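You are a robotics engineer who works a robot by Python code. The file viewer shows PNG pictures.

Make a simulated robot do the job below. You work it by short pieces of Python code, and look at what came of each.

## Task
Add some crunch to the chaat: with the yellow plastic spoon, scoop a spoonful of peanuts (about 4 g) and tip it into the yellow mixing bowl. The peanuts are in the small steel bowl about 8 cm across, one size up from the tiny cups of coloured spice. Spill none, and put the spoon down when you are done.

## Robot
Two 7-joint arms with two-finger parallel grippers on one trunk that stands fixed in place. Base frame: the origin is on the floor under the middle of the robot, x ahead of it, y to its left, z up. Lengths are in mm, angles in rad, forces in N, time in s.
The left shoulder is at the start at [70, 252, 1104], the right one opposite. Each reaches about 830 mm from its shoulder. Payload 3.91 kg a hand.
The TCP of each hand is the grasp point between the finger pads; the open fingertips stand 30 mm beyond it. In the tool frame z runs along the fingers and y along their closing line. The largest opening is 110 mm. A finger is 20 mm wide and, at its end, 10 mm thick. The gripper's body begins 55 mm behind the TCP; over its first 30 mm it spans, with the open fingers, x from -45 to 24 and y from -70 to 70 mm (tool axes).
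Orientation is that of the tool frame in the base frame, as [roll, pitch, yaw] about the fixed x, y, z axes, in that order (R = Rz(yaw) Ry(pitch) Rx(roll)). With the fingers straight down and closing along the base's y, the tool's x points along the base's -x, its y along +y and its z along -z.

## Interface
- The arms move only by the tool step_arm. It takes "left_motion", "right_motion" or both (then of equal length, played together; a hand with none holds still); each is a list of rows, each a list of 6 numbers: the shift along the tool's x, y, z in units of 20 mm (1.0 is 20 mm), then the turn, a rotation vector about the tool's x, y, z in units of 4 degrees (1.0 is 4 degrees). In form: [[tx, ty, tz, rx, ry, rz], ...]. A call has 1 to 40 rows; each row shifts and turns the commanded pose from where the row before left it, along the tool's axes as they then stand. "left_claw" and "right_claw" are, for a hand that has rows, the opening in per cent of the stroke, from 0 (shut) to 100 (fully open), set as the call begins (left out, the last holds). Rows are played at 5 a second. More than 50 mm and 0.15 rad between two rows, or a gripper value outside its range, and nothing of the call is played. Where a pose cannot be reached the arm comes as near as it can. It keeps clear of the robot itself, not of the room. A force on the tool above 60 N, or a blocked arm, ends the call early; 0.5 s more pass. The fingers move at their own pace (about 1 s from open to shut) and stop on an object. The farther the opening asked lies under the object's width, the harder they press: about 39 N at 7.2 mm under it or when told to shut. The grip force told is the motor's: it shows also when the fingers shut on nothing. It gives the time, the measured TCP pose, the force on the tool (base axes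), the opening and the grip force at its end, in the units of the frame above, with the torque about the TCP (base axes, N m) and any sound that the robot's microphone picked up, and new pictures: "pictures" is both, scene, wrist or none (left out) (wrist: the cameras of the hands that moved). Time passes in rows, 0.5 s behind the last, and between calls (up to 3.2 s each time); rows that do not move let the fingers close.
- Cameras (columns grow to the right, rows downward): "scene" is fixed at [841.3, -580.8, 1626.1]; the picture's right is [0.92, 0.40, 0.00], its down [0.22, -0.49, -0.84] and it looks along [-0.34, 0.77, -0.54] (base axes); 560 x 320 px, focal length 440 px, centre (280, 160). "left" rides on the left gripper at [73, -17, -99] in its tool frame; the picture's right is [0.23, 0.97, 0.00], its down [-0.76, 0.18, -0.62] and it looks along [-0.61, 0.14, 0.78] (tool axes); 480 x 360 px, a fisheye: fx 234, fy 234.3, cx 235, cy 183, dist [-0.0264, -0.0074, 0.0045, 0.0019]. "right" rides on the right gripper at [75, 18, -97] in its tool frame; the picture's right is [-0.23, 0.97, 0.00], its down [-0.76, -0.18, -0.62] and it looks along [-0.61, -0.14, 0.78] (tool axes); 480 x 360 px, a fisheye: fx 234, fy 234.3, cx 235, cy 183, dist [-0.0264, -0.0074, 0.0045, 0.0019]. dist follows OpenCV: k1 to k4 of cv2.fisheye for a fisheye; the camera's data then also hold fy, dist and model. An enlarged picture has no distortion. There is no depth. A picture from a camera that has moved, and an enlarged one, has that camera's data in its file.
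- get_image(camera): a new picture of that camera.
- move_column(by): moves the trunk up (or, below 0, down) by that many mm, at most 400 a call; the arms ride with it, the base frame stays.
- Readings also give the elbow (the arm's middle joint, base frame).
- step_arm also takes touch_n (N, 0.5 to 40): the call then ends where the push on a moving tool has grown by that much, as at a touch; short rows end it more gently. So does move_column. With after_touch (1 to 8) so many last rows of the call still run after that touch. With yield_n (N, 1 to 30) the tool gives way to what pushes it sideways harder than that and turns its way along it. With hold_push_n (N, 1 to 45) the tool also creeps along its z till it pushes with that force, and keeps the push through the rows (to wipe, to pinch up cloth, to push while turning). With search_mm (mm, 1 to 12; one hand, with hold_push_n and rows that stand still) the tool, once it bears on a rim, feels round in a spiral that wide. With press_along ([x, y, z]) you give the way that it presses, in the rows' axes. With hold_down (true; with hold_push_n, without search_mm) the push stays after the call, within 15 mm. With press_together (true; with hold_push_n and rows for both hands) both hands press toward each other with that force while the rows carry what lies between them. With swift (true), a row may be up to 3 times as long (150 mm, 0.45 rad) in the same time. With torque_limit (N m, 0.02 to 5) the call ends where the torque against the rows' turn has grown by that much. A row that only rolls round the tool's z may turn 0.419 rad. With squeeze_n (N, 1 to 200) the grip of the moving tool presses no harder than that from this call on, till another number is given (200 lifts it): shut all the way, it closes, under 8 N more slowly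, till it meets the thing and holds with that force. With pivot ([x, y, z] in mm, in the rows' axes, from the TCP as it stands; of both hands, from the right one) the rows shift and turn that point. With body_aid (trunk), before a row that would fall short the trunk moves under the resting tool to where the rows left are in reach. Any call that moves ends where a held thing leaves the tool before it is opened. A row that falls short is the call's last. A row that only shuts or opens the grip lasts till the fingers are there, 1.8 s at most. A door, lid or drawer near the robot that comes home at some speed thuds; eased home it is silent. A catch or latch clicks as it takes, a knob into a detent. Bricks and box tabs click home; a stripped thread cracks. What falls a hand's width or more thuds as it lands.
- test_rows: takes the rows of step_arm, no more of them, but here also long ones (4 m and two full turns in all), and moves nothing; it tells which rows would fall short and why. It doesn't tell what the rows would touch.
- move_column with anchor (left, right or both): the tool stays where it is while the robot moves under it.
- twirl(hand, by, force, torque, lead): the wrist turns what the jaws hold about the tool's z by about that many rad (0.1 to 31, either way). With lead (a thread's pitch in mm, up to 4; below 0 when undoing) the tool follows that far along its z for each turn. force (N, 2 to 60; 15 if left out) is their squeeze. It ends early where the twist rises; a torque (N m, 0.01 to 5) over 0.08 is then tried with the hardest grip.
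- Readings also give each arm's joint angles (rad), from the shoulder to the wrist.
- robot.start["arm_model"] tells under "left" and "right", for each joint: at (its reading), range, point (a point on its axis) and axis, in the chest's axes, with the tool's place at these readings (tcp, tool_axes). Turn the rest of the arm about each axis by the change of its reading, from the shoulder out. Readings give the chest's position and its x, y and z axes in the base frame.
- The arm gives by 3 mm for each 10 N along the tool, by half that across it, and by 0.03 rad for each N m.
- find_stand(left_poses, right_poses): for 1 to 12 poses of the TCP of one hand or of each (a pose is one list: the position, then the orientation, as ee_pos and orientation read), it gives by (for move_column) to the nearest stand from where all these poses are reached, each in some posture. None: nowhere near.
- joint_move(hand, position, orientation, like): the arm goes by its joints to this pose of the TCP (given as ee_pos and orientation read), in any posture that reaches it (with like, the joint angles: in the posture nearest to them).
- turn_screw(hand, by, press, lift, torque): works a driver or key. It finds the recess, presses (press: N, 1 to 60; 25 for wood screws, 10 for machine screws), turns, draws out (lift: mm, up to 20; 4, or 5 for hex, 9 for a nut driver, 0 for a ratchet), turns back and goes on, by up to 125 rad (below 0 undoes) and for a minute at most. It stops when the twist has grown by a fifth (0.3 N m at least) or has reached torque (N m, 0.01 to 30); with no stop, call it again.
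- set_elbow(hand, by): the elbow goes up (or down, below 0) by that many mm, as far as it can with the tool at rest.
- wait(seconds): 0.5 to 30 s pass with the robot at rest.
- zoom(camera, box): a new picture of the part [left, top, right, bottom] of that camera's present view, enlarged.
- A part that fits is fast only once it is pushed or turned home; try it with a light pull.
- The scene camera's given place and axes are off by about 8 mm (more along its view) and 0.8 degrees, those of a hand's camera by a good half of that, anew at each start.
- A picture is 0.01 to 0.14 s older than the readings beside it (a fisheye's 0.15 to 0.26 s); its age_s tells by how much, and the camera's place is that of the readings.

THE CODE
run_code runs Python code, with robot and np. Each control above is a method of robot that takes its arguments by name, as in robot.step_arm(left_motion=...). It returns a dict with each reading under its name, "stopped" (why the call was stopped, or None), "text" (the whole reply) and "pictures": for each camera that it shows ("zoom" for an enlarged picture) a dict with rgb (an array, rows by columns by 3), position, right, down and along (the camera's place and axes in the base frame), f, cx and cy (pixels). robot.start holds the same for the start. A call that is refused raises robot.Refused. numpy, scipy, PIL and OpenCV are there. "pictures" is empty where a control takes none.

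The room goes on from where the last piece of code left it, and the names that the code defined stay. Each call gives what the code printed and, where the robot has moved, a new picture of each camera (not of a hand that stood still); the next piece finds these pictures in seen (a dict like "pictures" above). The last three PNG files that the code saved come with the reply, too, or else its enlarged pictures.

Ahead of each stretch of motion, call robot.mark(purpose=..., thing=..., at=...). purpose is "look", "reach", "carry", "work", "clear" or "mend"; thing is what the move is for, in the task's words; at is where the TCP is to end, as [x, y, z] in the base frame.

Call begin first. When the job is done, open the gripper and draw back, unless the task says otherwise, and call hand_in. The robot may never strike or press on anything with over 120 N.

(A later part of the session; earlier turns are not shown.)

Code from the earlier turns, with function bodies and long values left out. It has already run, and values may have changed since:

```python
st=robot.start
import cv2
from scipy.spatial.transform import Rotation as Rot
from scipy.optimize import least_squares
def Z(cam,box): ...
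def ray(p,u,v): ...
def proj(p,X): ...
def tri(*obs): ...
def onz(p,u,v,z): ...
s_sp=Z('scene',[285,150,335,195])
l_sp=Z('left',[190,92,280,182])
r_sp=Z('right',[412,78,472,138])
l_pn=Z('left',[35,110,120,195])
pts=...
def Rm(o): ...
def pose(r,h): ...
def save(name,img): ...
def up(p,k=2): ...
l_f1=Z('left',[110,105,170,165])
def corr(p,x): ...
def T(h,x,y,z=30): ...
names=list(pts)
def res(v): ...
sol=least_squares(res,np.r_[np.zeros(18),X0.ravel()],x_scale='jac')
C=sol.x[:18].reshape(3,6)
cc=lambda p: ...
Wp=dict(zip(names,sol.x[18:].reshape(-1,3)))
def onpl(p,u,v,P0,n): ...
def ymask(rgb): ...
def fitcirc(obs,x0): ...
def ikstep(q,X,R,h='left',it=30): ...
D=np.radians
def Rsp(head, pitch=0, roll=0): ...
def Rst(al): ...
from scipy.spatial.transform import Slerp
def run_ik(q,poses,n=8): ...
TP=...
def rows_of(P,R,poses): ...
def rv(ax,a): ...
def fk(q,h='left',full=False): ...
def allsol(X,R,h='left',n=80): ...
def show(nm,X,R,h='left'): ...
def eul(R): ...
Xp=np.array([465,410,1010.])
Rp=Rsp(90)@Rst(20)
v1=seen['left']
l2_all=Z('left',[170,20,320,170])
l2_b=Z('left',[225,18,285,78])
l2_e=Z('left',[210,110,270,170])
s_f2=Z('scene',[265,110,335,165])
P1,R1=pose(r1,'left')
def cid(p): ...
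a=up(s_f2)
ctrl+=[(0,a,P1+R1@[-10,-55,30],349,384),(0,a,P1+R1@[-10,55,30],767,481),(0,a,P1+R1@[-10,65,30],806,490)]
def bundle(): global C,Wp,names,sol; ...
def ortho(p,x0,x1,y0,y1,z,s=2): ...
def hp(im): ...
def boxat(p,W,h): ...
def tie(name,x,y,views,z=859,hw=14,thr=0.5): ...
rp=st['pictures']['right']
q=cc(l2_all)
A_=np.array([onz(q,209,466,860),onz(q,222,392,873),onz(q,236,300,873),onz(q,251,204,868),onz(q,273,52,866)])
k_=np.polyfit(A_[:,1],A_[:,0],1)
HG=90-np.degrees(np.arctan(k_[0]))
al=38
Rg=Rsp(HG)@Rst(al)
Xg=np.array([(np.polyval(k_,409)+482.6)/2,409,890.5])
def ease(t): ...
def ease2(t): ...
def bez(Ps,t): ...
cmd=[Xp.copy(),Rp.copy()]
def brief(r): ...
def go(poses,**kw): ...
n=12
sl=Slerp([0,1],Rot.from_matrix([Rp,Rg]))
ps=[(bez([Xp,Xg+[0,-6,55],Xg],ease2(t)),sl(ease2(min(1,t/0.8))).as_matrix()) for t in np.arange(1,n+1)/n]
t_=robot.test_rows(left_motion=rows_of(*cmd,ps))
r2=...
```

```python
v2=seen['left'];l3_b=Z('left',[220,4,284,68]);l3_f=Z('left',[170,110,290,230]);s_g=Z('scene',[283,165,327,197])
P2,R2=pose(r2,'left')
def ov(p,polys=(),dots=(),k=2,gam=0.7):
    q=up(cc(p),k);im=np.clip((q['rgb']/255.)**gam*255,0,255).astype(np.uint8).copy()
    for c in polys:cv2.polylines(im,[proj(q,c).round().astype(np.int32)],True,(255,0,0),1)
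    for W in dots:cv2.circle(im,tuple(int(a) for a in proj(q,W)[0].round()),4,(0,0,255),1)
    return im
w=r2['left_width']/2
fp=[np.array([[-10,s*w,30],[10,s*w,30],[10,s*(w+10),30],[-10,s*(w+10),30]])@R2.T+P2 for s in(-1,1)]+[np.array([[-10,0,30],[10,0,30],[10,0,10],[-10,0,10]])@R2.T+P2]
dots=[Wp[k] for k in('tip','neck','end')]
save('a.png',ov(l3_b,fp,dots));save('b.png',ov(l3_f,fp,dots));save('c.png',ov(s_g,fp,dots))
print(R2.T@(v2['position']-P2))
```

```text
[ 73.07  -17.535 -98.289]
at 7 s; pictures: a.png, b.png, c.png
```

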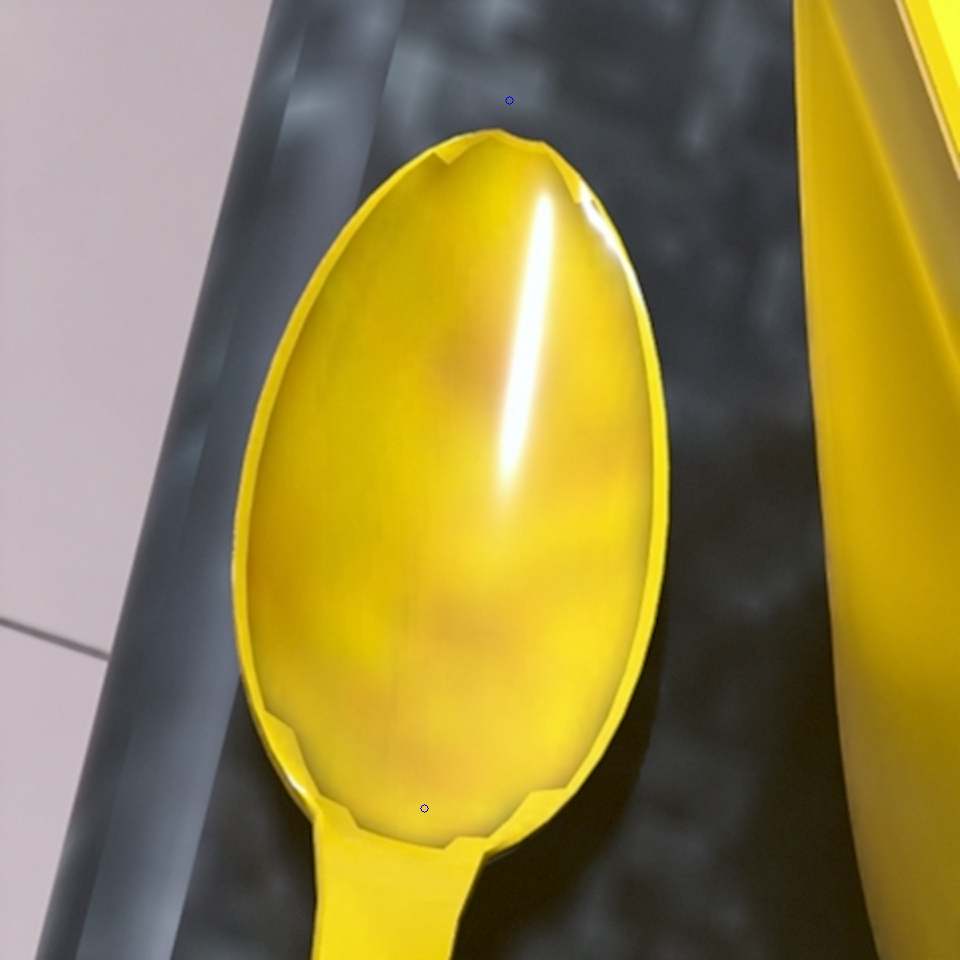

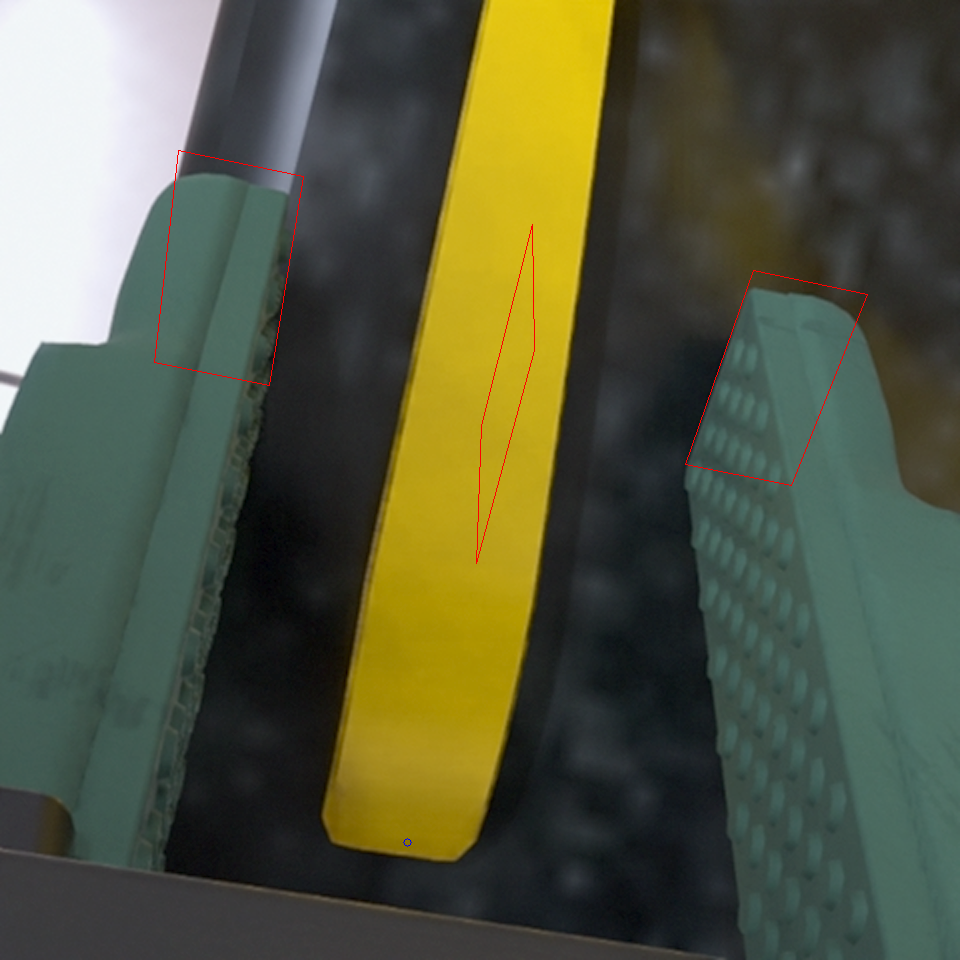

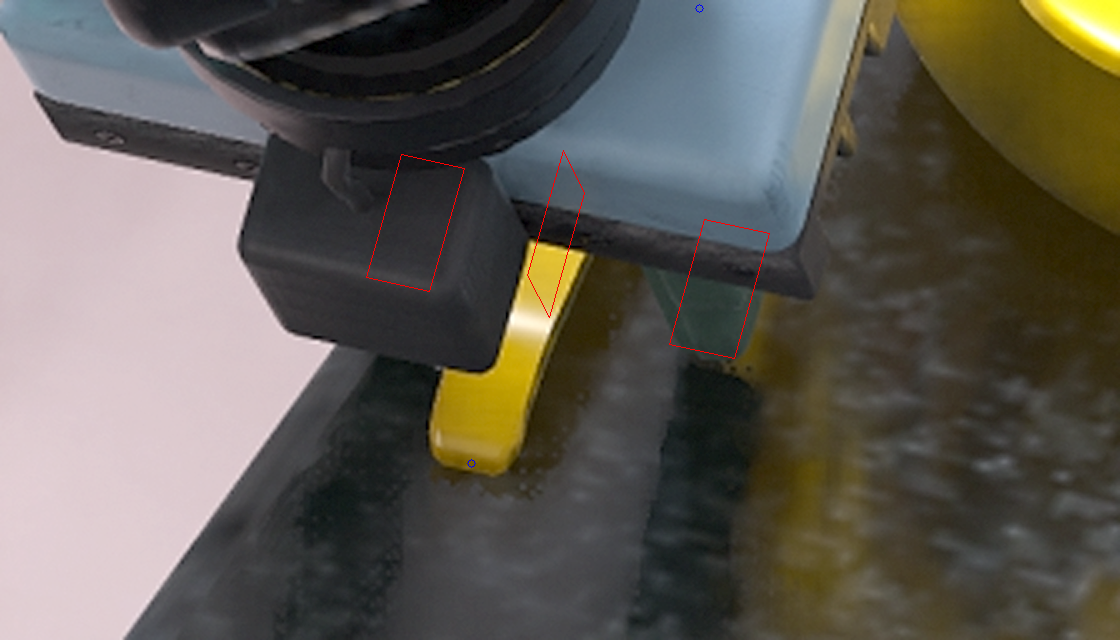

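```python
for i,(x,y) in enumerate([(520,380),(515,420),(508,455),(560,360)]):
    pass
pts['tip']=[(l_sp,434,261),(l2_b,251.5,82.5),(l3_b,249,64.5)]
pts['neck']=[(s_sp,291,110),(l_sp,310,251),(l2_b,208,402),(l3_b,200,420.5)]
pts['end'].append((l3_f,198,426.5))
pts['n1']=[(l2_b,167.5,358),(l3_b,146.5,365.5)];pts['n2']=[(l2_b,258.5,377),(l3_b,265.5,395.5)]
pts['t1']=[(l2_b,230,98.5),(l3_b,223.5,81.5)];pts['t2']=[(l2_b,285,110.5),(l3_b,290.5,101)]
ctrl+=[(1,l3_f,P2+R2@[10,-w,30],146,95),(1,l3_f,P2+R2@[10,w,30],375.5,142.5),(1,l3_f,P2+R2@[-10,w,30],342,240)]
bundle()
robot.mark(purpose='reach',thing='yellow plastic spoon',at=Xg.round().tolist())
r3=go([(Xg,Rg)],left_claw=0)
v3=robot.get_image(camera='left')['pictures']['left'];l4_b=Z('left',[220,4,284,68]);l4_f=Z('left',[170,110,290,230])
dots=[Wp[k] for k in('tip','neck','end','n1','n2','t1','t2')]
save('a.png',np.hstack([ov(l4_b,(),dots,1),ov(l4_f,(),dots,1)]))
```

```text
[[ 1.637  6.85  -3.833 -0.004 -0.003 -0.007]
 [ 2.905  0.643 -1.195  0.003 -0.006  0.004]
 [ 0.995  6.93   6.287 -0.007 -0.    -0.004]] 28.26225950695675
tip [472.1 551.4 861.8] [0.8 1.3 2.1] [1.3, 2.3, 1.3]
neck [476.4 496.9 866.5] [0.6 0.9 1.5] [1.1, 0.2, 2.1, 1.6]
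end [484.5 381.8 859.5] [0.6 0.6 1.2] [0.4, 0.8, 0.5, 0.3, 0.2]
brown [529.   45.5 887.2] [1.  0.9 1.3] [0.6, 0.3, 0.4]
red [613.5  40.7 886.8] [1.2 0.9 1.3] [0.7, 0.4, 0.6]
steelend [501.3 -44.  859.8] [1.3 1.2 1.5] [0.5, 0.5]
steeltip [638.2 -23.3 866.4] [1.4 1.2 1.5] [0.7, 0.7]
g0 [519.2 380.9 858.2] [0.8 0.9 1.3] [0.1, 0.1, 0.2]
g1 [519.1 346.1 857.9] [0.8 0.9 1.2] [0.1, 0.2, 0.2]
g2 [484.  341.5 857.6] [0.7 0.9 1.2] [0.1, 0.2, 0.3]
g3 [558.9 360.7 858.3] [0.8 0.9 1.2] [0.4, 0.4, 0.3]
g4 [499.  301.1 857.7] [0.7 0.7 1.1] [0.1, 0.8, 1.1, 0.3]
g5 [529.2 280.9 858. ] [1.  1.5 1.7] [0.0, 0.0]
g6 [514.5 420.3 858.7] [0.9 1.1 1.5] [0.1, 0.1]
g7 [699.1 398.1 859.2] [1.1 1.1 1.4] [0.8, 0.8]
h1 [529.5 115.8 857.9] [1.  0.8 1.3] [0.3, 0.4, 0.4]
h2 [489.4 181.  858. ] [1.  1.  1.3] [0.3, 0.3]
h3 [569.4  95.5 858.4] [1.2 1.1 1.6] [0.2, 0.2]
n1 [467.7 505.8 858.3] [0.8 1.7 3.7] [1.1, 1.1]
n2 [486.3 506.5 859.3] [0.9 1.8 3.8] [1.2, 1.2]
t1 [469.2 550.6 858.7] [0.8 2.1 3.2] [1.5, 1.5]
t2 [479.8 551.2 858.9] [0.9 2.1 3.2] [1.6, 1.6]
t 8.2 stop None P [482.9 409.1 890.3] err [ 0.1  0.1 -0.2] [-0.004  0.003 -0.002] F [0.0, 0.5, 0.8] M [0.01, 0.05, -0.01] w 12.6 38.7 
 q [2.313, 0.929, -2.066, 1.874, 1.25, -1.791, -0.579] elb [288.5, 500.2, 1139.2] chest [51.6, 0.1, 1115.0]
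["left joints allow a turn about the tool's z of: [2.443, -3.665]"]
at 8 s; pictures: scene, left, a.png
```

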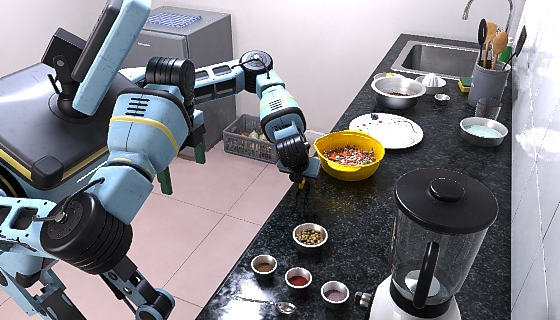

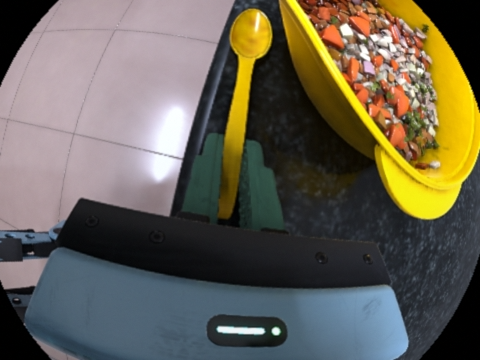

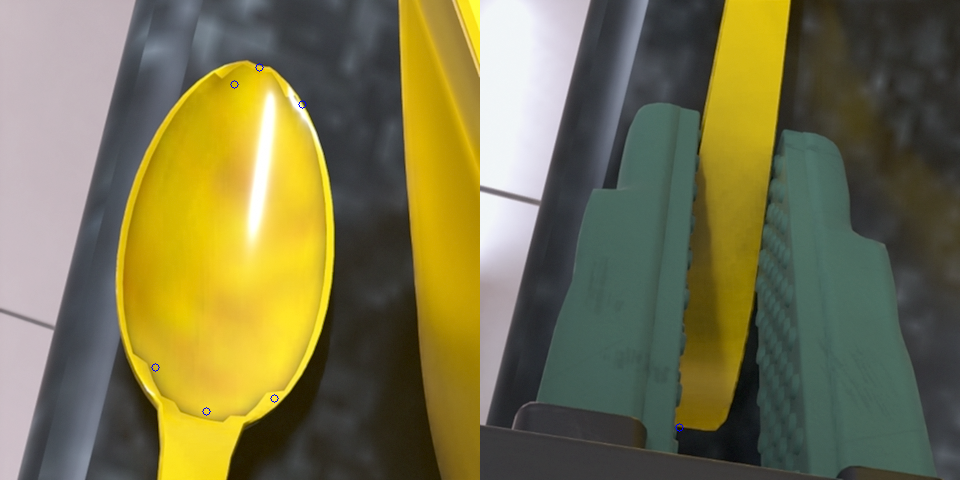

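```python
for k in('n1','n2','t1','t2'):pts.pop(k)
pts['tip']=[(s_sp,324,49),(l_sp,434,261),(l2_b,251.5,82.5),(l3_b,249,64.5)]
import io,contextlib
with contextlib.redirect_stdout(io.StringIO()): bundle()
print(C,Wp['tip'],Wp['neck'])
tip_s=Rsp(HG).T@(Wp['tip']-Xg);print(tip_s);tcp_s=np.array([-tip_s[0],0,-tip_s[2]])
PB=np.array([592,172.]);YB=np.array([582,533.]);HS=-15
def BP(u,z,pitch,v=0,roll=0,H=None):
    H=HS if H is None else H
    Rh=Rsp(HS);return TP('',np.r_[PB,0]+Rh@[u,v,z],H,pitch,roll)[1:]
Xh,Rh_=BP(-22,912,60);print(Xh)
n=22;ps=[]
for t in np.arange(1,n+1)/n:
    s=ease2(t);X=bez([Xg,Xg+[-22,-35,35],[465,290,1030],Xh+[-8,15,15],Xh],s)
    h=HG+(HS-HG)*ease2(np.clip((t-.2)/.75,0,1));p=60*ease2(np.clip((t-.25)/.75,0,1))
    ps.append((X,Rsp(h,p)@Rst(al)))
    tp=X-Rsp(h,p)@tcp_s;sb=X+Rsp(h,p)@(-tcp_s+[-27,0,0]);wr=X-190*ps[-1][1][:,2]
    print(round(t,2),X.round(),'tip',tp.round(),'d_yb',(np.linalg.norm(sb[:2]-YB)-16).round(),'wr',wr.round(),'dR',np.linalg.norm(wr[:2]-[365,81]).round())
rows=np.array(rows_of(*cmd,ps));print(np.linalg.norm(rows[:,:3],axis=1).max()*20,np.linalg.norm(rows[:,3:],axis=1).max()*D(4))
ps_carry=ps
extra=[BP(-20,885,70),BP(-14,868,68),BP(5,866,45),BP(26,868,28),BP(30,890,8),BP(30,920,-8)]
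print(robot.test_rows(left_motion=rows_of(*cmd,ps+extra))['text'])
```

```text
[[ 2.44   5.485 -5.081 -0.005 -0.003 -0.007]
 [ 2.494  0.607 -1.865  0.002 -0.005  0.004]
 [ 1.088  6.869  6.37  -0.007 -0.001 -0.004]] [471.298 550.824 864.472] [476.326 497.36  865.912]
[142.273   2.213 -26.028]
[ 523.81   190.272 1048.226]
0.05 [482. 408. 891.] tip [473. 550. 865.] d_yb 92.0 wr [ 490.  291. 1041.] dR 245.0
0.09 [481. 406. 894.] tip [472. 548. 868.] d_yb 93.0 wr [ 488.  289. 1044.] dR 242.0
0.14 [479. 401. 899.] tip [469. 543. 873.] d_yb 96.0 wr [ 486.  284. 1048.] dR 237.0
0.18 [476. 395. 906.] tip [467. 537. 879.] d_yb 100.0 wr [ 484.  278. 1055.] dR 230.0
0.23 [474. 386. 915.] tip [466. 528. 889.] d_yb 103.0 wr [ 481.  269. 1065.] dR 221.0
0.27 [472. 375. 927.] tip [470. 517. 900.] d_yb 103.0 wr [ 474.  258. 1077.] dR 208.0
0.32 [472. 361. 941.] tip [480. 503. 911.] d_yb 102.0 wr [ 465.  248. 1093.] dR 195.0
0.36 [472. 346. 956.] tip [495. 484. 921.] d_yb 102.0 wr [ 454.  240. 1113.] dR 183.0
0.41 [474. 328. 973.] tip [514. 461. 930.] d_yb 108.0 wr [ 445.  235. 1135.] dR 173.0
0.45 [477. 310. 989.] tip [535. 432. 937.] d_yb 122.0 wr [ 440.  232. 1158.] dR 168.0
0.5 [ 481.  291. 1005.] tip [555. 398. 941.] d_yb 146.0 wr [ 440.  231. 1180.] dR 168.0
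0.55 [ 487.  272. 1018.] tip [574. 361. 944.] d_yb 176.0 wr [ 447.  232. 1200.] dR 172.0
0.59 [ 493.  255. 1030.] tip [588. 323. 944.] d_yb 209.0 wr [ 461.  231. 1216.] dR 178.0
0.64 [ 500.  239. 1039.] tip [597. 286. 943.] d_yb 241.0 wr [ 480.  229. 1228.] dR 187.0
0.68 [ 506.  225. 1045.] tip [600. 253. 939.] d_yb 270.0 wr [ 502.  224. 1235.] dR 198.0
0.73 [ 511.  213. 1049.] tip [599. 226. 935.] d_yb 294.0 wr [ 524.  215. 1239.] dR 209.0
0.77 [ 516.  205. 1051.] tip [594. 205. 929.] d_yb 312.0 wr [ 545.  205. 1239.] dR 219.0
0.82 [ 519.  198. 1051.] tip [588. 191. 924.] d_yb 324.0 wr [ 562.  194. 1236.] dR 227.0
0.86 [ 522.  194. 1051.] tip [581. 183. 919.] d_yb 332.0 wr [ 575.  184. 1232.] dR 234.0
0.91 [ 523.  192. 1049.] tip [576. 179. 915.] d_yb 335.0 wr [ 585.  176. 1228.] dR 239.0
0.95 [ 524.  191. 1049.] tip [572. 178. 913.] d_yb 337.0 wr [ 590.  173. 1226.] dR 243.0
1.0 [ 524.  190. 1048.] tip [571. 178. 912.] d_yb 337.0 wr [ 593.  172. 1224.] dR 245.0
24.919951789440447 0.19567097763723862
every row is in reach
at 8 s; pictures: scene
```

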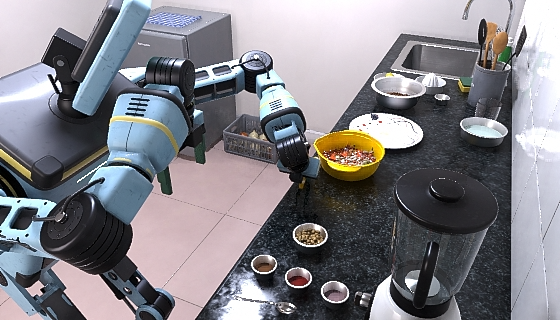

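```python
n=28;ps=[]
for t in np.arange(1,n+1)/n:
    s=ease2(t**0.85);X=bez([Xg,Xg+[-40,-45,35],[440,250,960],Xh+[-20,25,15],Xh],s)
    h=HG+(HS-HG)*ease2(np.clip((t-.24)/.74,0,1));p=60*ease2(np.clip((t-.26)/.74,0,1))
    ps.append((X,Rsp(h,p)@Rst(al)))
    tp=X-Rsp(h,p)@tcp_s;sb=X+Rsp(h,p)@(-tcp_s+[-27,0,0]);wr=X-190*ps[-1][1][:,2]
    print(round(t,2),X.round(),'tip',tp.round(),'d_yb',min(np.linalg.norm(sb[:2]-YB)-16,np.linalg.norm(tp[:2]-YB)).round(),'wr',wr.round(),'dR',np.linalg.norm(wr[:2]-[365,81]).round())
rows=np.array(rows_of(*cmd,ps));print(np.linalg.norm(rows[:,:3],axis=1).max()*20,np.linalg.norm(rows[:,3:],axis=1).max()*D(4))
ps_carry=ps
print(robot.test_rows(left_motion=rows_of(*cmd,ps+extra))['text'])
```

```text
0.04 [481. 407. 892.] tip [472. 549. 866.] d_yb 93.0 wr [ 489.  290. 1042.] dR 243.0
0.07 [478. 403. 895.] tip [469. 545. 869.] d_yb 97.0 wr [ 486.  286. 1045.] dR 238.0
0.11 [474. 397. 899.] tip [465. 539. 873.] d_yb 102.0 wr [ 482.  280. 1049.] dR 231.0
0.14 [470. 388. 904.] tip [460. 530. 878.] d_yb 107.0 wr [ 477.  272. 1054.] dR 221.0
0.18 [465. 378. 910.] tip [456. 520. 884.] d_yb 114.0 wr [ 473.  262. 1060.] dR 211.0
0.21 [462. 367. 917.] tip [453. 509. 891.] d_yb 122.0 wr [ 469.  250. 1067.] dR 199.0
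0.25 [459. 353. 924.] tip [450. 495. 898.] d_yb 129.0 wr [ 467.  237. 1074.] dR 186.0
0.29 [457. 339. 933.] tip [451. 481. 906.] d_yb 136.0 wr [ 463.  223. 1083.] dR 172.0
0.32 [457. 325. 942.] tip [457. 466. 913.] d_yb 140.0 wr [ 457.  211. 1094.] dR 159.0
0.36 [458. 310. 952.] tip [466. 450. 919.] d_yb 142.0 wr [ 451.  201. 1108.] dR 147.0
0.39 [460. 295. 963.] tip [480. 433. 924.] d_yb 143.0 wr [ 445.  193. 1123.] dR 138.0
0.43 [463. 281. 974.] tip [496. 415. 929.] d_yb 146.0 wr [ 440.  189. 1138.] dR 131.0
0.46 [467. 268. 985.] tip [514. 394. 932.] d_yb 155.0 wr [ 438.  188. 1155.] dR 129.0
0.5 [472. 256. 996.] tip [532. 372. 935.] d_yb 168.0 wr [ 438.  189. 1171.] dR 131.0
0.54 [ 478.  245. 1007.] tip [550. 349. 936.] d_yb 187.0 wr [ 443.  193. 1186.] dR 137.0
0.57 [ 484.  235. 1016.] tip [565. 325. 937.] d_yb 209.0 wr [ 451.  199. 1200.] dR 146.0
0.61 [ 490.  227. 1025.] tip [578. 301. 937.] d_yb 232.0 wr [ 463.  204. 1212.] dR 157.0
0.64 [ 496.  220. 1032.] tip [587. 277. 936.] d_yb 253.0 wr [ 478.  208. 1221.] dR 170.0
0.68 [ 502.  213. 1039.] tip [593. 255. 934.] d_yb 271.0 wr [ 495.  210. 1228.] dR 184.0
0.71 [ 507.  208. 1043.] tip [595. 235. 932.] d_yb 288.0 wr [ 513.  210. 1233.] dR 197.0
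0.75 [ 511.  204. 1046.] tip [594. 218. 929.] d_yb 302.0 wr [ 531.  207. 1235.] dR 208.0
0.79 [ 515.  200. 1048.] tip [591. 205. 925.] d_yb 314.0 wr [ 547.  202. 1236.] dR 219.0
0.82 [ 518.  197. 1049.] tip [587. 194. 922.] d_yb 322.0 wr [ 561.  195. 1234.] dR 227.0
0.86 [ 520.  195. 1050.] tip [582. 187. 919.] d_yb 328.0 wr [ 573.  188. 1232.] dR 234.0
0.89 [ 522.  193. 1049.] tip [577. 182. 916.] d_yb 333.0 wr [ 581.  181. 1229.] dR 238.0
0.93 [ 523.  191. 1049.] tip [574. 179. 914.] d_yb 335.0 wr [ 587.  176. 1227.] dR 242.0
0.96 [ 524.  191. 1048.] tip [571. 178. 913.] d_yb 336.0 wr [ 591.  173. 1225.] dR 244.0
1.0 [ 524.  190. 1048.] tip [571. 178. 912.] d_yb 337.0 wr [ 593.  172. 1224.] dR 245.0
18.182754704947328 0.1565730404572293
every row is in reach
at 8 s; pictures: scene
```

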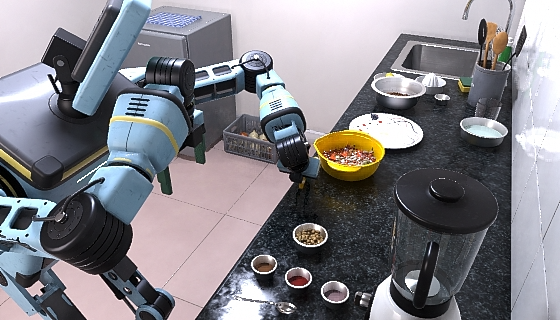

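```python
n=31;ps=[]
for t in np.arange(1,n+1)/n:
    s=ease2(t**0.85);X=bez([Xg,Xg+[-40,-45,35],[440,250,960],Xh+[-20,25,15],Xh],s)
    h=HG+(HS-HG)*ease2(np.clip((t-.24)/.74,0,1));p=60*ease2(np.clip((t-.26)/.74,0,1))
    ps.append((X,Rsp(h,p)@Rst(al)))
robot.mark(purpose='carry',thing='yellow plastic spoon',at=Xh.round().tolist())
r4=go(ps)
v4=robot.get_image(camera='left')['pictures']['left'];l5_b=Z('left',[220,4,284,68]);l5_w=Z('left',[195,0,315,100])
s5=Z('scene',[280,200,340,256]);r5=Z('right',[305,140,385,220])
save('a.png',np.hstack([l5_b['rgb'],l5_w['rgb']]));save('b.png',up(s5)['rgb']);save('c.png',r5['rgb'])
```

```text
t 14.9 stop None P [ 523.7  189.2 1048.2] err [-0.1 -1.1 -0. ] [ 0.003 -0.003  0.003] F [0.3, 1.1, 0.2] M [0.01, 0.01, 0.0] w 12.6 38.9 
 q [2.436, 0.473, -1.778, 1.326, 2.096, -1.929, -2.532] elb [363.2, 376.8, 1204.3] chest [52.8, -0.4, 1113.7]
["left joints allow a turn about the tool's z of: [0.524, -5.76]"]
at 15 s; pictures: scene, left, a.png, b.png, c.png
```

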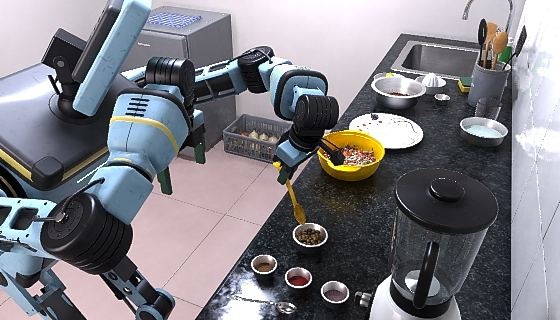

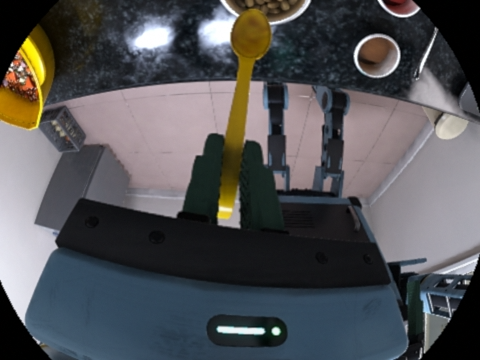

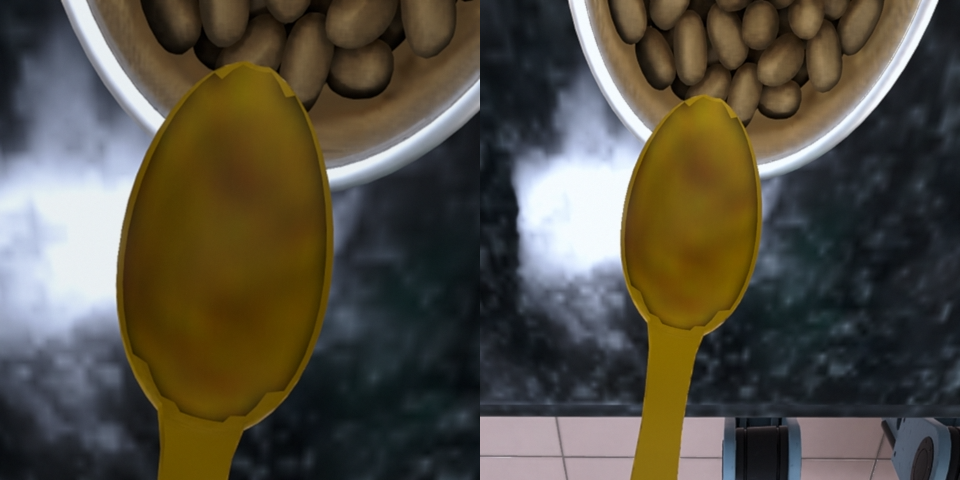

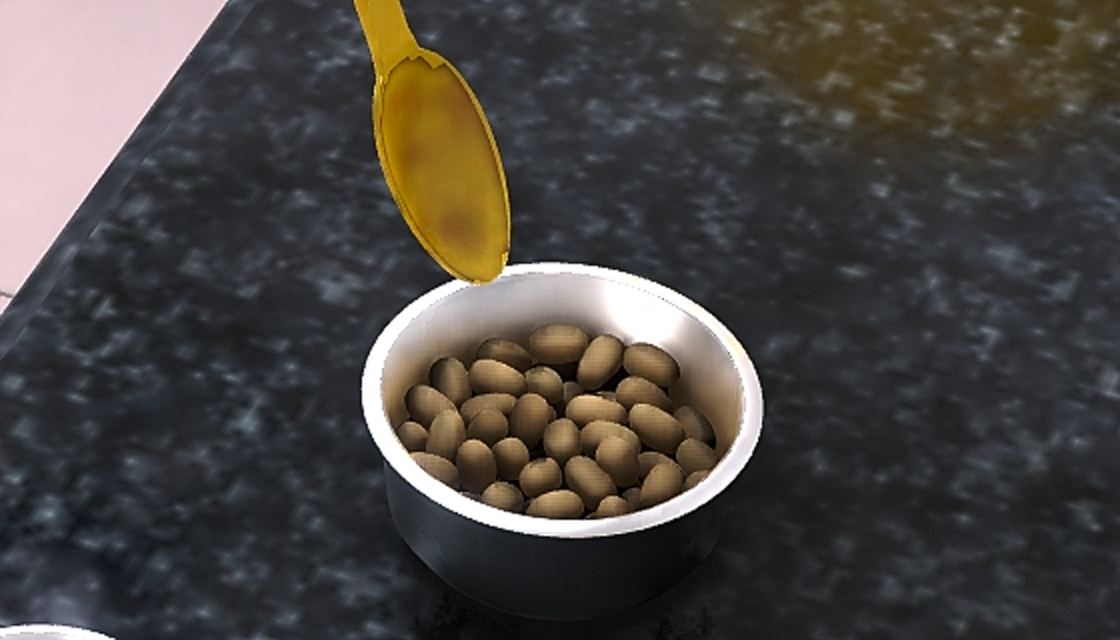

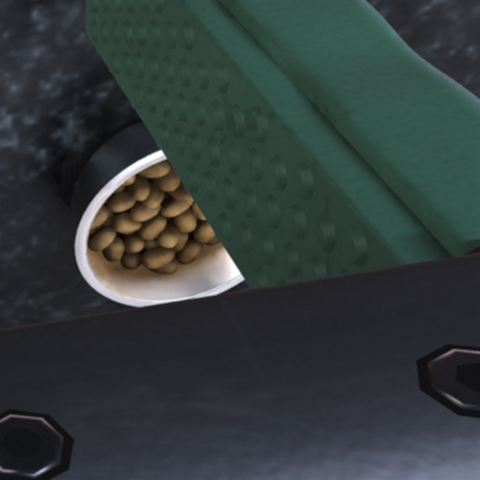

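```python
s5b=Z('scene',[285,200,315,228]);s5c=Z('scene',[290,220,332,256]);r5b=Z('right',[314,153,360,199]);s5h=Z('scene',[262,150,322,228]);r5h=Z('right',[250,60,400,210])
save('a.png',np.vstack([up(s5b)['rgb'],up(s5h)['rgb']]));save('b.png',up(s5c)['rgb']);save('c.png',up(r5b)['rgb'])
```

```text
at 15 s; pictures: a.png, b.png, c.png
```

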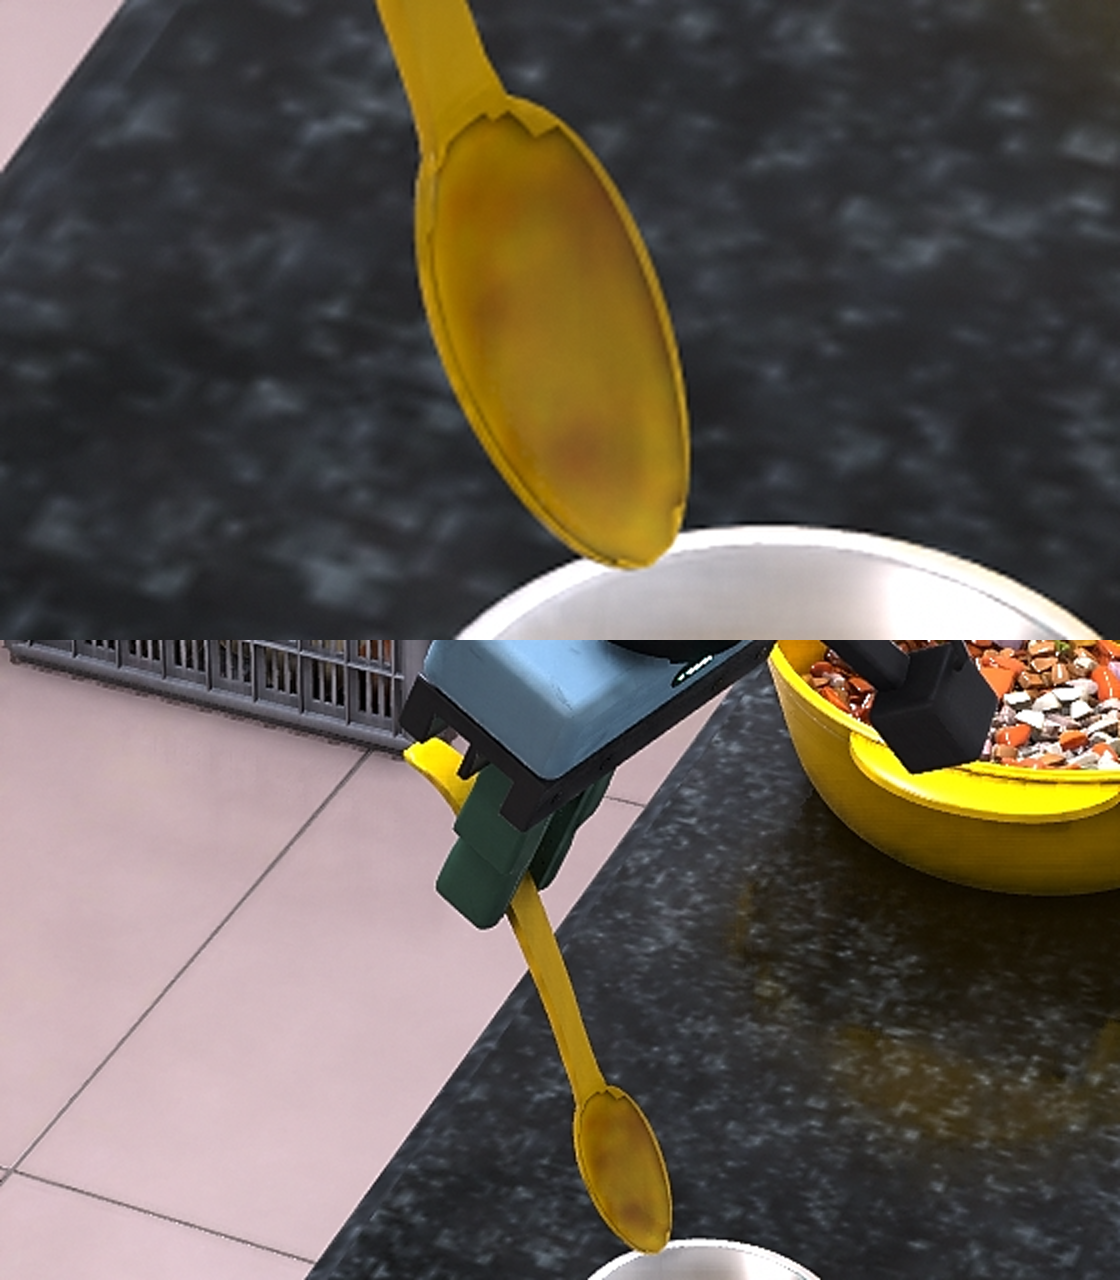

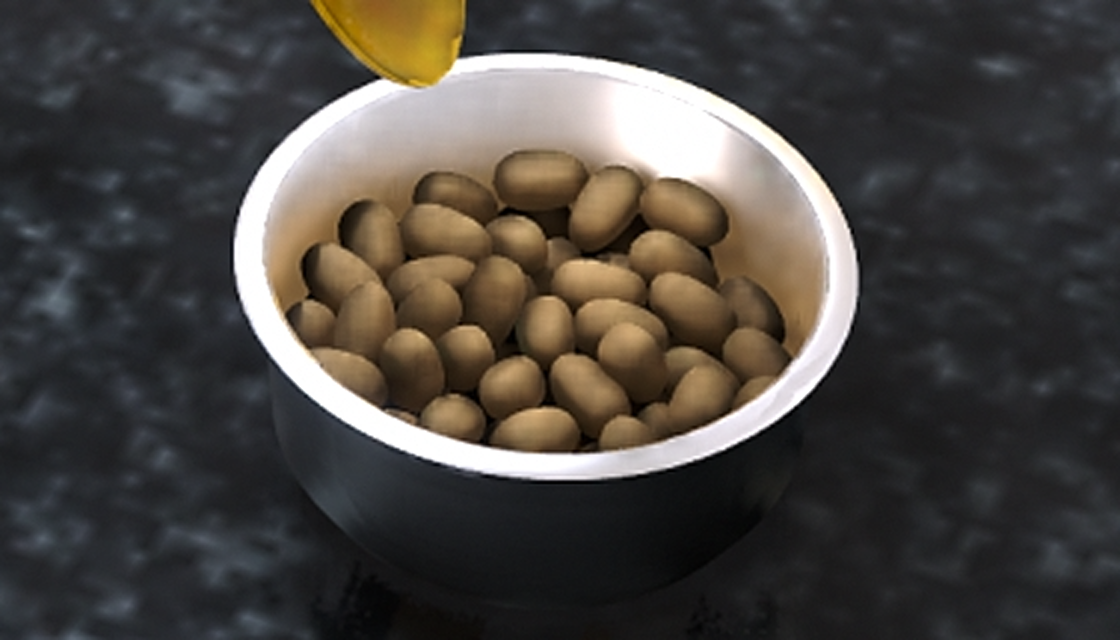

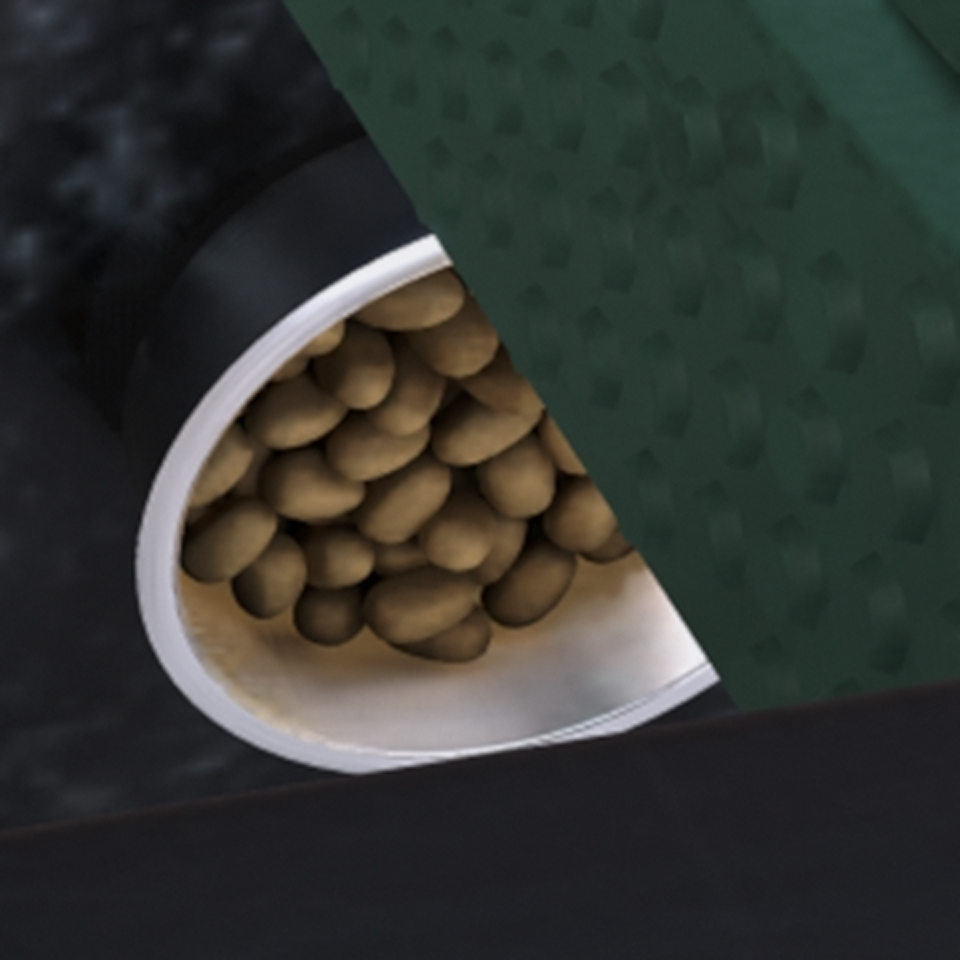

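```python
S,Rr,L=cc(up(s5c)),cc(up(r5b)),cc(l5_w);Sb=cc(up(s5b));Lb=cc(l5_b)
o_out=[(S,*a) for a in[(231,250),(859,280),(545,54),(560,480)]]+[(Rr,*a) for a in[(135,570),(360,774),(433,234),(200,405),(195,703),(718,679)]]
print('outer',fitcirc(o_out,[592,172,893,42]))
o2=[(L,*a) for a in[(88,0),(120,85),(165,145),(285,177),(380,130),(459,0)]]
print('outer+left',fitcirc(o_out+o2,[592,172,893,42]))
o_in=[(S,*a) for a in[(263,255),(826,278),(545,68),(555,451)]]+[(Rr,*a) for a in[(177,570),(400,752),(453,265)]]
print('inner',fitcirc(o_in,[592,172,893,38]))
P4,R4=pose(r4,'left');Rs4=R4@Rst(al).T
for nm,a,b in[('tip',(655,566),(252,62)),('neck notch',(484,112),(221,422)),('nL',(539,137),(146,362)),('nR',(433,237),(265,392)),('tL',(676,510),(223,79))]:
    X,e=tri((Sb,*a),(Lb,*b));print(nm,X,e,(Rs4.T@(X-P4)).round(1))
X,e=tri((cc(up(s5h)),408,112),(cc(l4_f),200,425)) if 0 else (None,None)
print('cam',R4.T@(v4['position']-P4))
ims=[ortho(p,545,640,125,220,874,s=5) for p in(S,Rr,L)]
save('a.png',np.clip((np.hstack(ims)/255.)**.7*255,0,255))
th=np.linspace(0,2*np.pi,60);circ=lambda c,r,z:np.stack([c[0]+r*np.cos(th),c[1]+r*np.sin(th),np.full(60,z)],1)
c_=fitcirc(o_out,[592,172,893,42])[0]
save('b.png',ov(s5c,[circ(c_,c_[3],c_[2]),circ(c_,36,872),circ(c_,29,858.3)],gam=.45))
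save('c.png',ov(r5b,[circ(c_,c_[3],c_[2]),circ(c_,36,872),circ(c_,29,858.3)],gam=.45))
```

```text
outer (array([591.959, 171.995, 893.649,  42.518]), np.float64(0.5306989254710999))
outer+left (array([590.644, 171.571, 894.684,  42.943]), np.float64(2.1271476074493734))
inner (array([591.893, 172.344, 894.571,  38.234]), np.float64(0.5259430455981402))
tip [570.9 180.4 912. ] [2.0, 2.0] [141.9   3.1 -26.9]
neck notch [549.4 181.7 966.4] [2.2, 2.2] [ 84.2  -1.  -17.9]
nL [551.4 193.1 955.1] [2.0, 2.0] [ 93.5  10.5 -24.4]
nR [546.3 175.9 952.9] [2.3, 2.3] [ 95.1  -7.4 -26. ]
tL [571.1 184.5 917. ] [2.4, 2.4] [137.1   7.1 -25.2]
cam [ 71.539 -16.643 -96.897]
at 15 s; pictures: a.png, b.png, c.png
```

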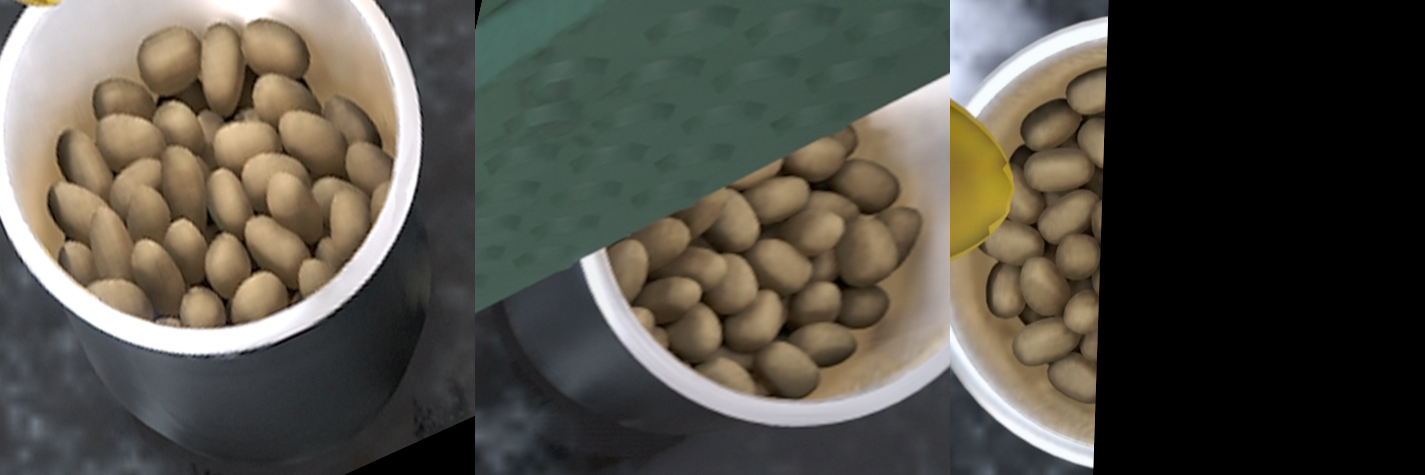

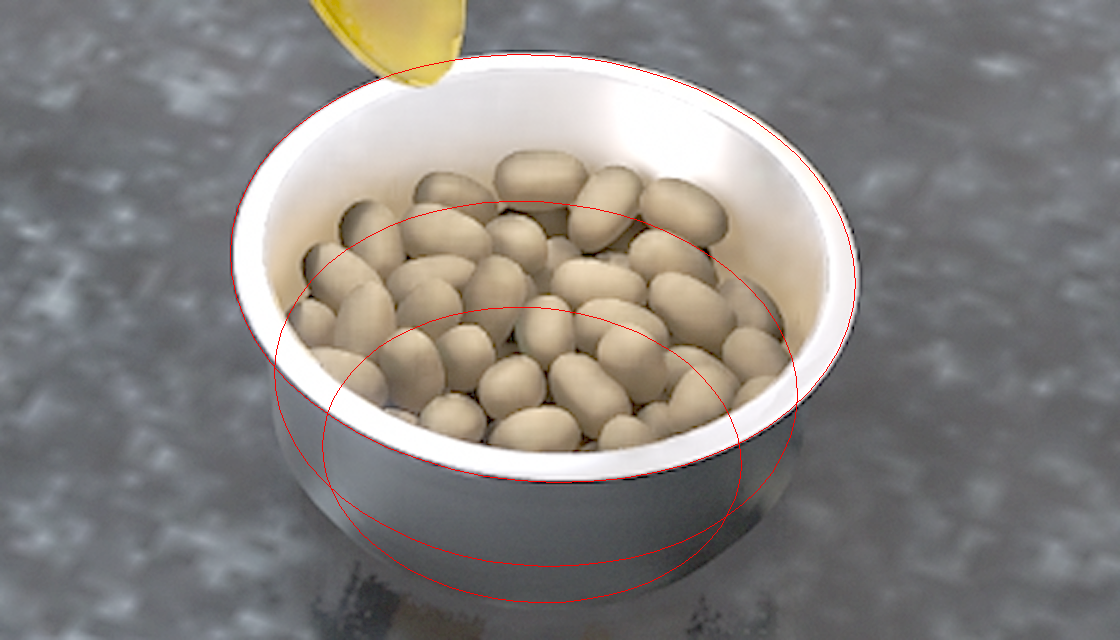

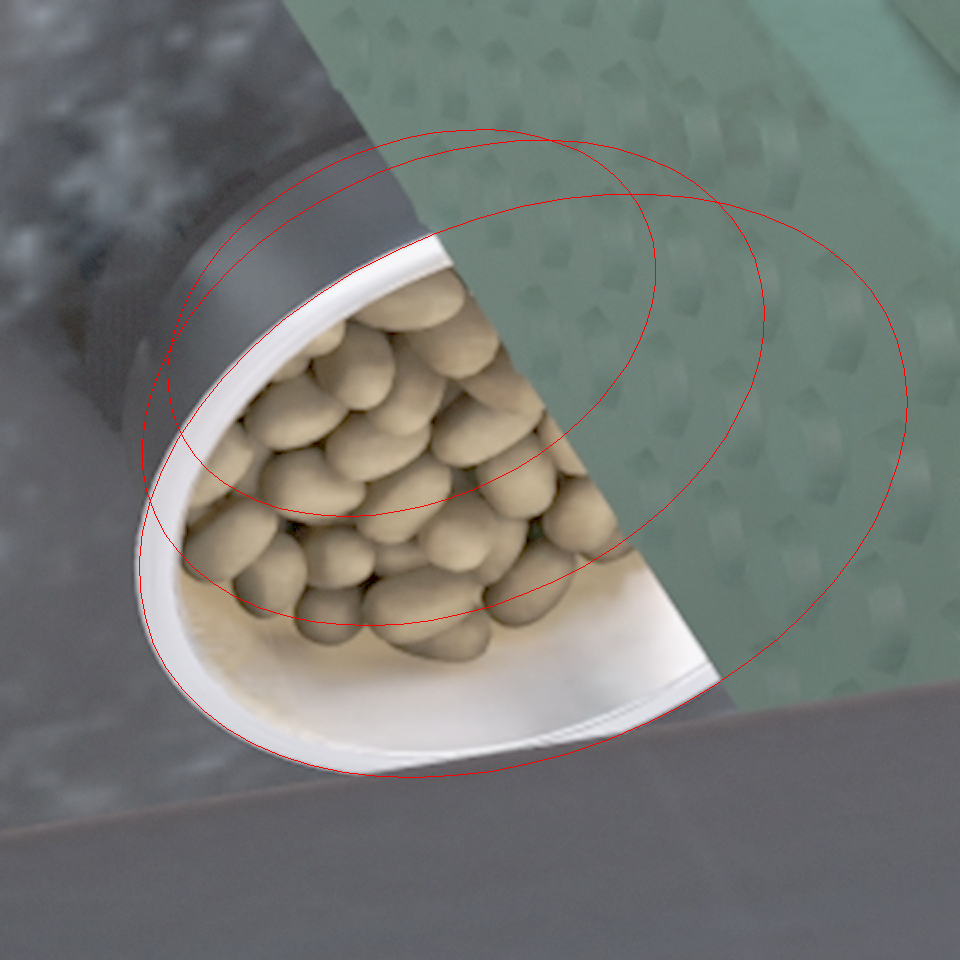

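```python
def from_ortho(p,i,j): return proj(p,[545+i/5,220-j/5,874])[0]
for a,b in[((228,202),(258,220)),((275,252),(307,265)),((228,263),(257,283)),((293,205),(340,230)),((258,298),(278,320)),((202,308),(220,332))]:
    print('peanut',tri((S,*from_ortho(S,*a)),(Rr,*from_ortho(Rr,*b))))
old=dict(pts)
for i,(x,y) in enumerate([(520,120),(490,130),(490,181),(515,170),(530,280),(500,300),(560,100),(520,345),(560,250),(560,340),(485,340)]):
    tie('k%d'%i,x,y,[Z('left',boxat(v4,[x,y,858.3],36))],z=858.3,thr=.6)
new={k:pts.pop(k) for k in list(pts) if k not in old}
def rloc(x):
    r=list(x/[3,3,3,.006,.006,.006])
    for k,o in new.items():
        r+=list((onpl(cc(o[0][0]),*o[0][1:],np.array([0,0,858.3]),np.array([0,0,1.]))-onpl(corr(cc(o[1][0]),x),*o[1][1:],np.array([0,0,858.3]),np.array([0,0,1.])))[:2]/.5)
    for p,u,v in o2:r.append((np.linalg.norm(onpl(corr(p,x),u,v,np.array([0,0,c_[2]]),np.array([0,0,1.]))[:2]-c_[:2])-c_[3])/.5)
    return r
sl_=least_squares(rloc,np.zeros(6),x_scale='jac');print(sl_.x,np.round(sl_.fun,1))
Lb2=corr(Lb,sl_.x);L2=corr(L,sl_.x)
for nm,a,b in[('tip',(655,566),(252,62)),('neck notch',(484,112),(221,422)),('nL',(539,137),(146,362)),('nR',(433,237),(265,392)),('tL',(676,510),(223,79))]:
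    X,e=tri((Sb,*a),(Lb2,*b));print(nm,X,e,(Rs4.T@(X-P4)).round(1))
for a,b in[((130,143),(108,170)),((122,98),(100,125)),((170,60),(143,90)),((75,212),(63,243)),((110,245),(95,285))]:
    print('peanut',tri((S,*from_ortho(S,*a)),(L2,*from_ortho(L,*b))))
save('a.png',l5_w['rgb'])
```

```text
peanut (array([592.3, 174. , 879.3]), [0.2, 0.2])
peanut (array([601.7, 164.8, 879.1]), [0.3, 0.3])
peanut (array([592.3, 161.7, 879.2]), [0.3, 0.3])
peanut (array([606.1, 170.9, 881.8]), [0.1, 0.1])
peanut (array([597.8, 155.3, 878.1]), [0.8, 0.8])
peanut (array([586.5, 153.1, 878. ]), [1.0, 1.0])
k0 520 120 [(1, 0.94, -4.5, 0.3)]
k1 490 130 [(1, 0.97, -4.3, 0.2)]
k2 490 181 [(1, 0.45, -4.7, -0.3)]
k3 515 170 [(1, 0.15, -5.7, -0.7)]
k4 530 280 [(1, 0.24, 7.2, 2.8)]
k5 500 300 [(1, 0.49, -6.1, -0.7)]
k6 560 100 [(1, 0.93, -4.7, 0.7)]
k7 520 345 [(1, 0.58, -5.9, -0.3)]
k8 560 250 [(1, 0.15, -5.4, 1.4)]
k9 560 340 [(1, 0.79, -5.8, -0.3)]
k10 485 340 [(1, 0.29, -4.8, 0.2)]
[-2.313 -0.168 -3.875  0.007  0.003  0.006] [-0.8 -0.1 -1.3  1.1  0.5  1.1  0.3 -0.4  0.  -0.5  0.4 -0.6  1.  -0.3
  0.3 -1.  -0.8 -1.7  1.7 -0. ]
tip [572.8 180.9 911.2] [0.2, 0.2] [143.4   4.1 -25.8]
neck notch [550.2 183.  964.4] [0.6, 0.6] [ 86.1   0.5 -18.5]
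nL [552.3 194.6 953. ] [0.3, 0.3] [ 95.6  12.2 -25.1]
nR [547.3 176.9 951.2] [0.6, 0.6] [ 96.9  -6.2 -26.2]
tL [572.9 185.1 916. ] [0.3, 0.3] [138.8   8.2 -24.3]
peanut (array([572.6, 186.2, 879. ]), [0.1, 0.1])
peanut (array([571.1, 195.1, 879.1]), [0.1, 0.1])
peanut (array([580.3, 202. , 879.7]), [0.7, 0.7])
peanut (array([562.9, 171.8, 879.6]), [0.8, 0.8])
peanut (array([570.1, 163.6, 881.2]), [0.4, 0.4])
at 15 s; pictures: a.png
```

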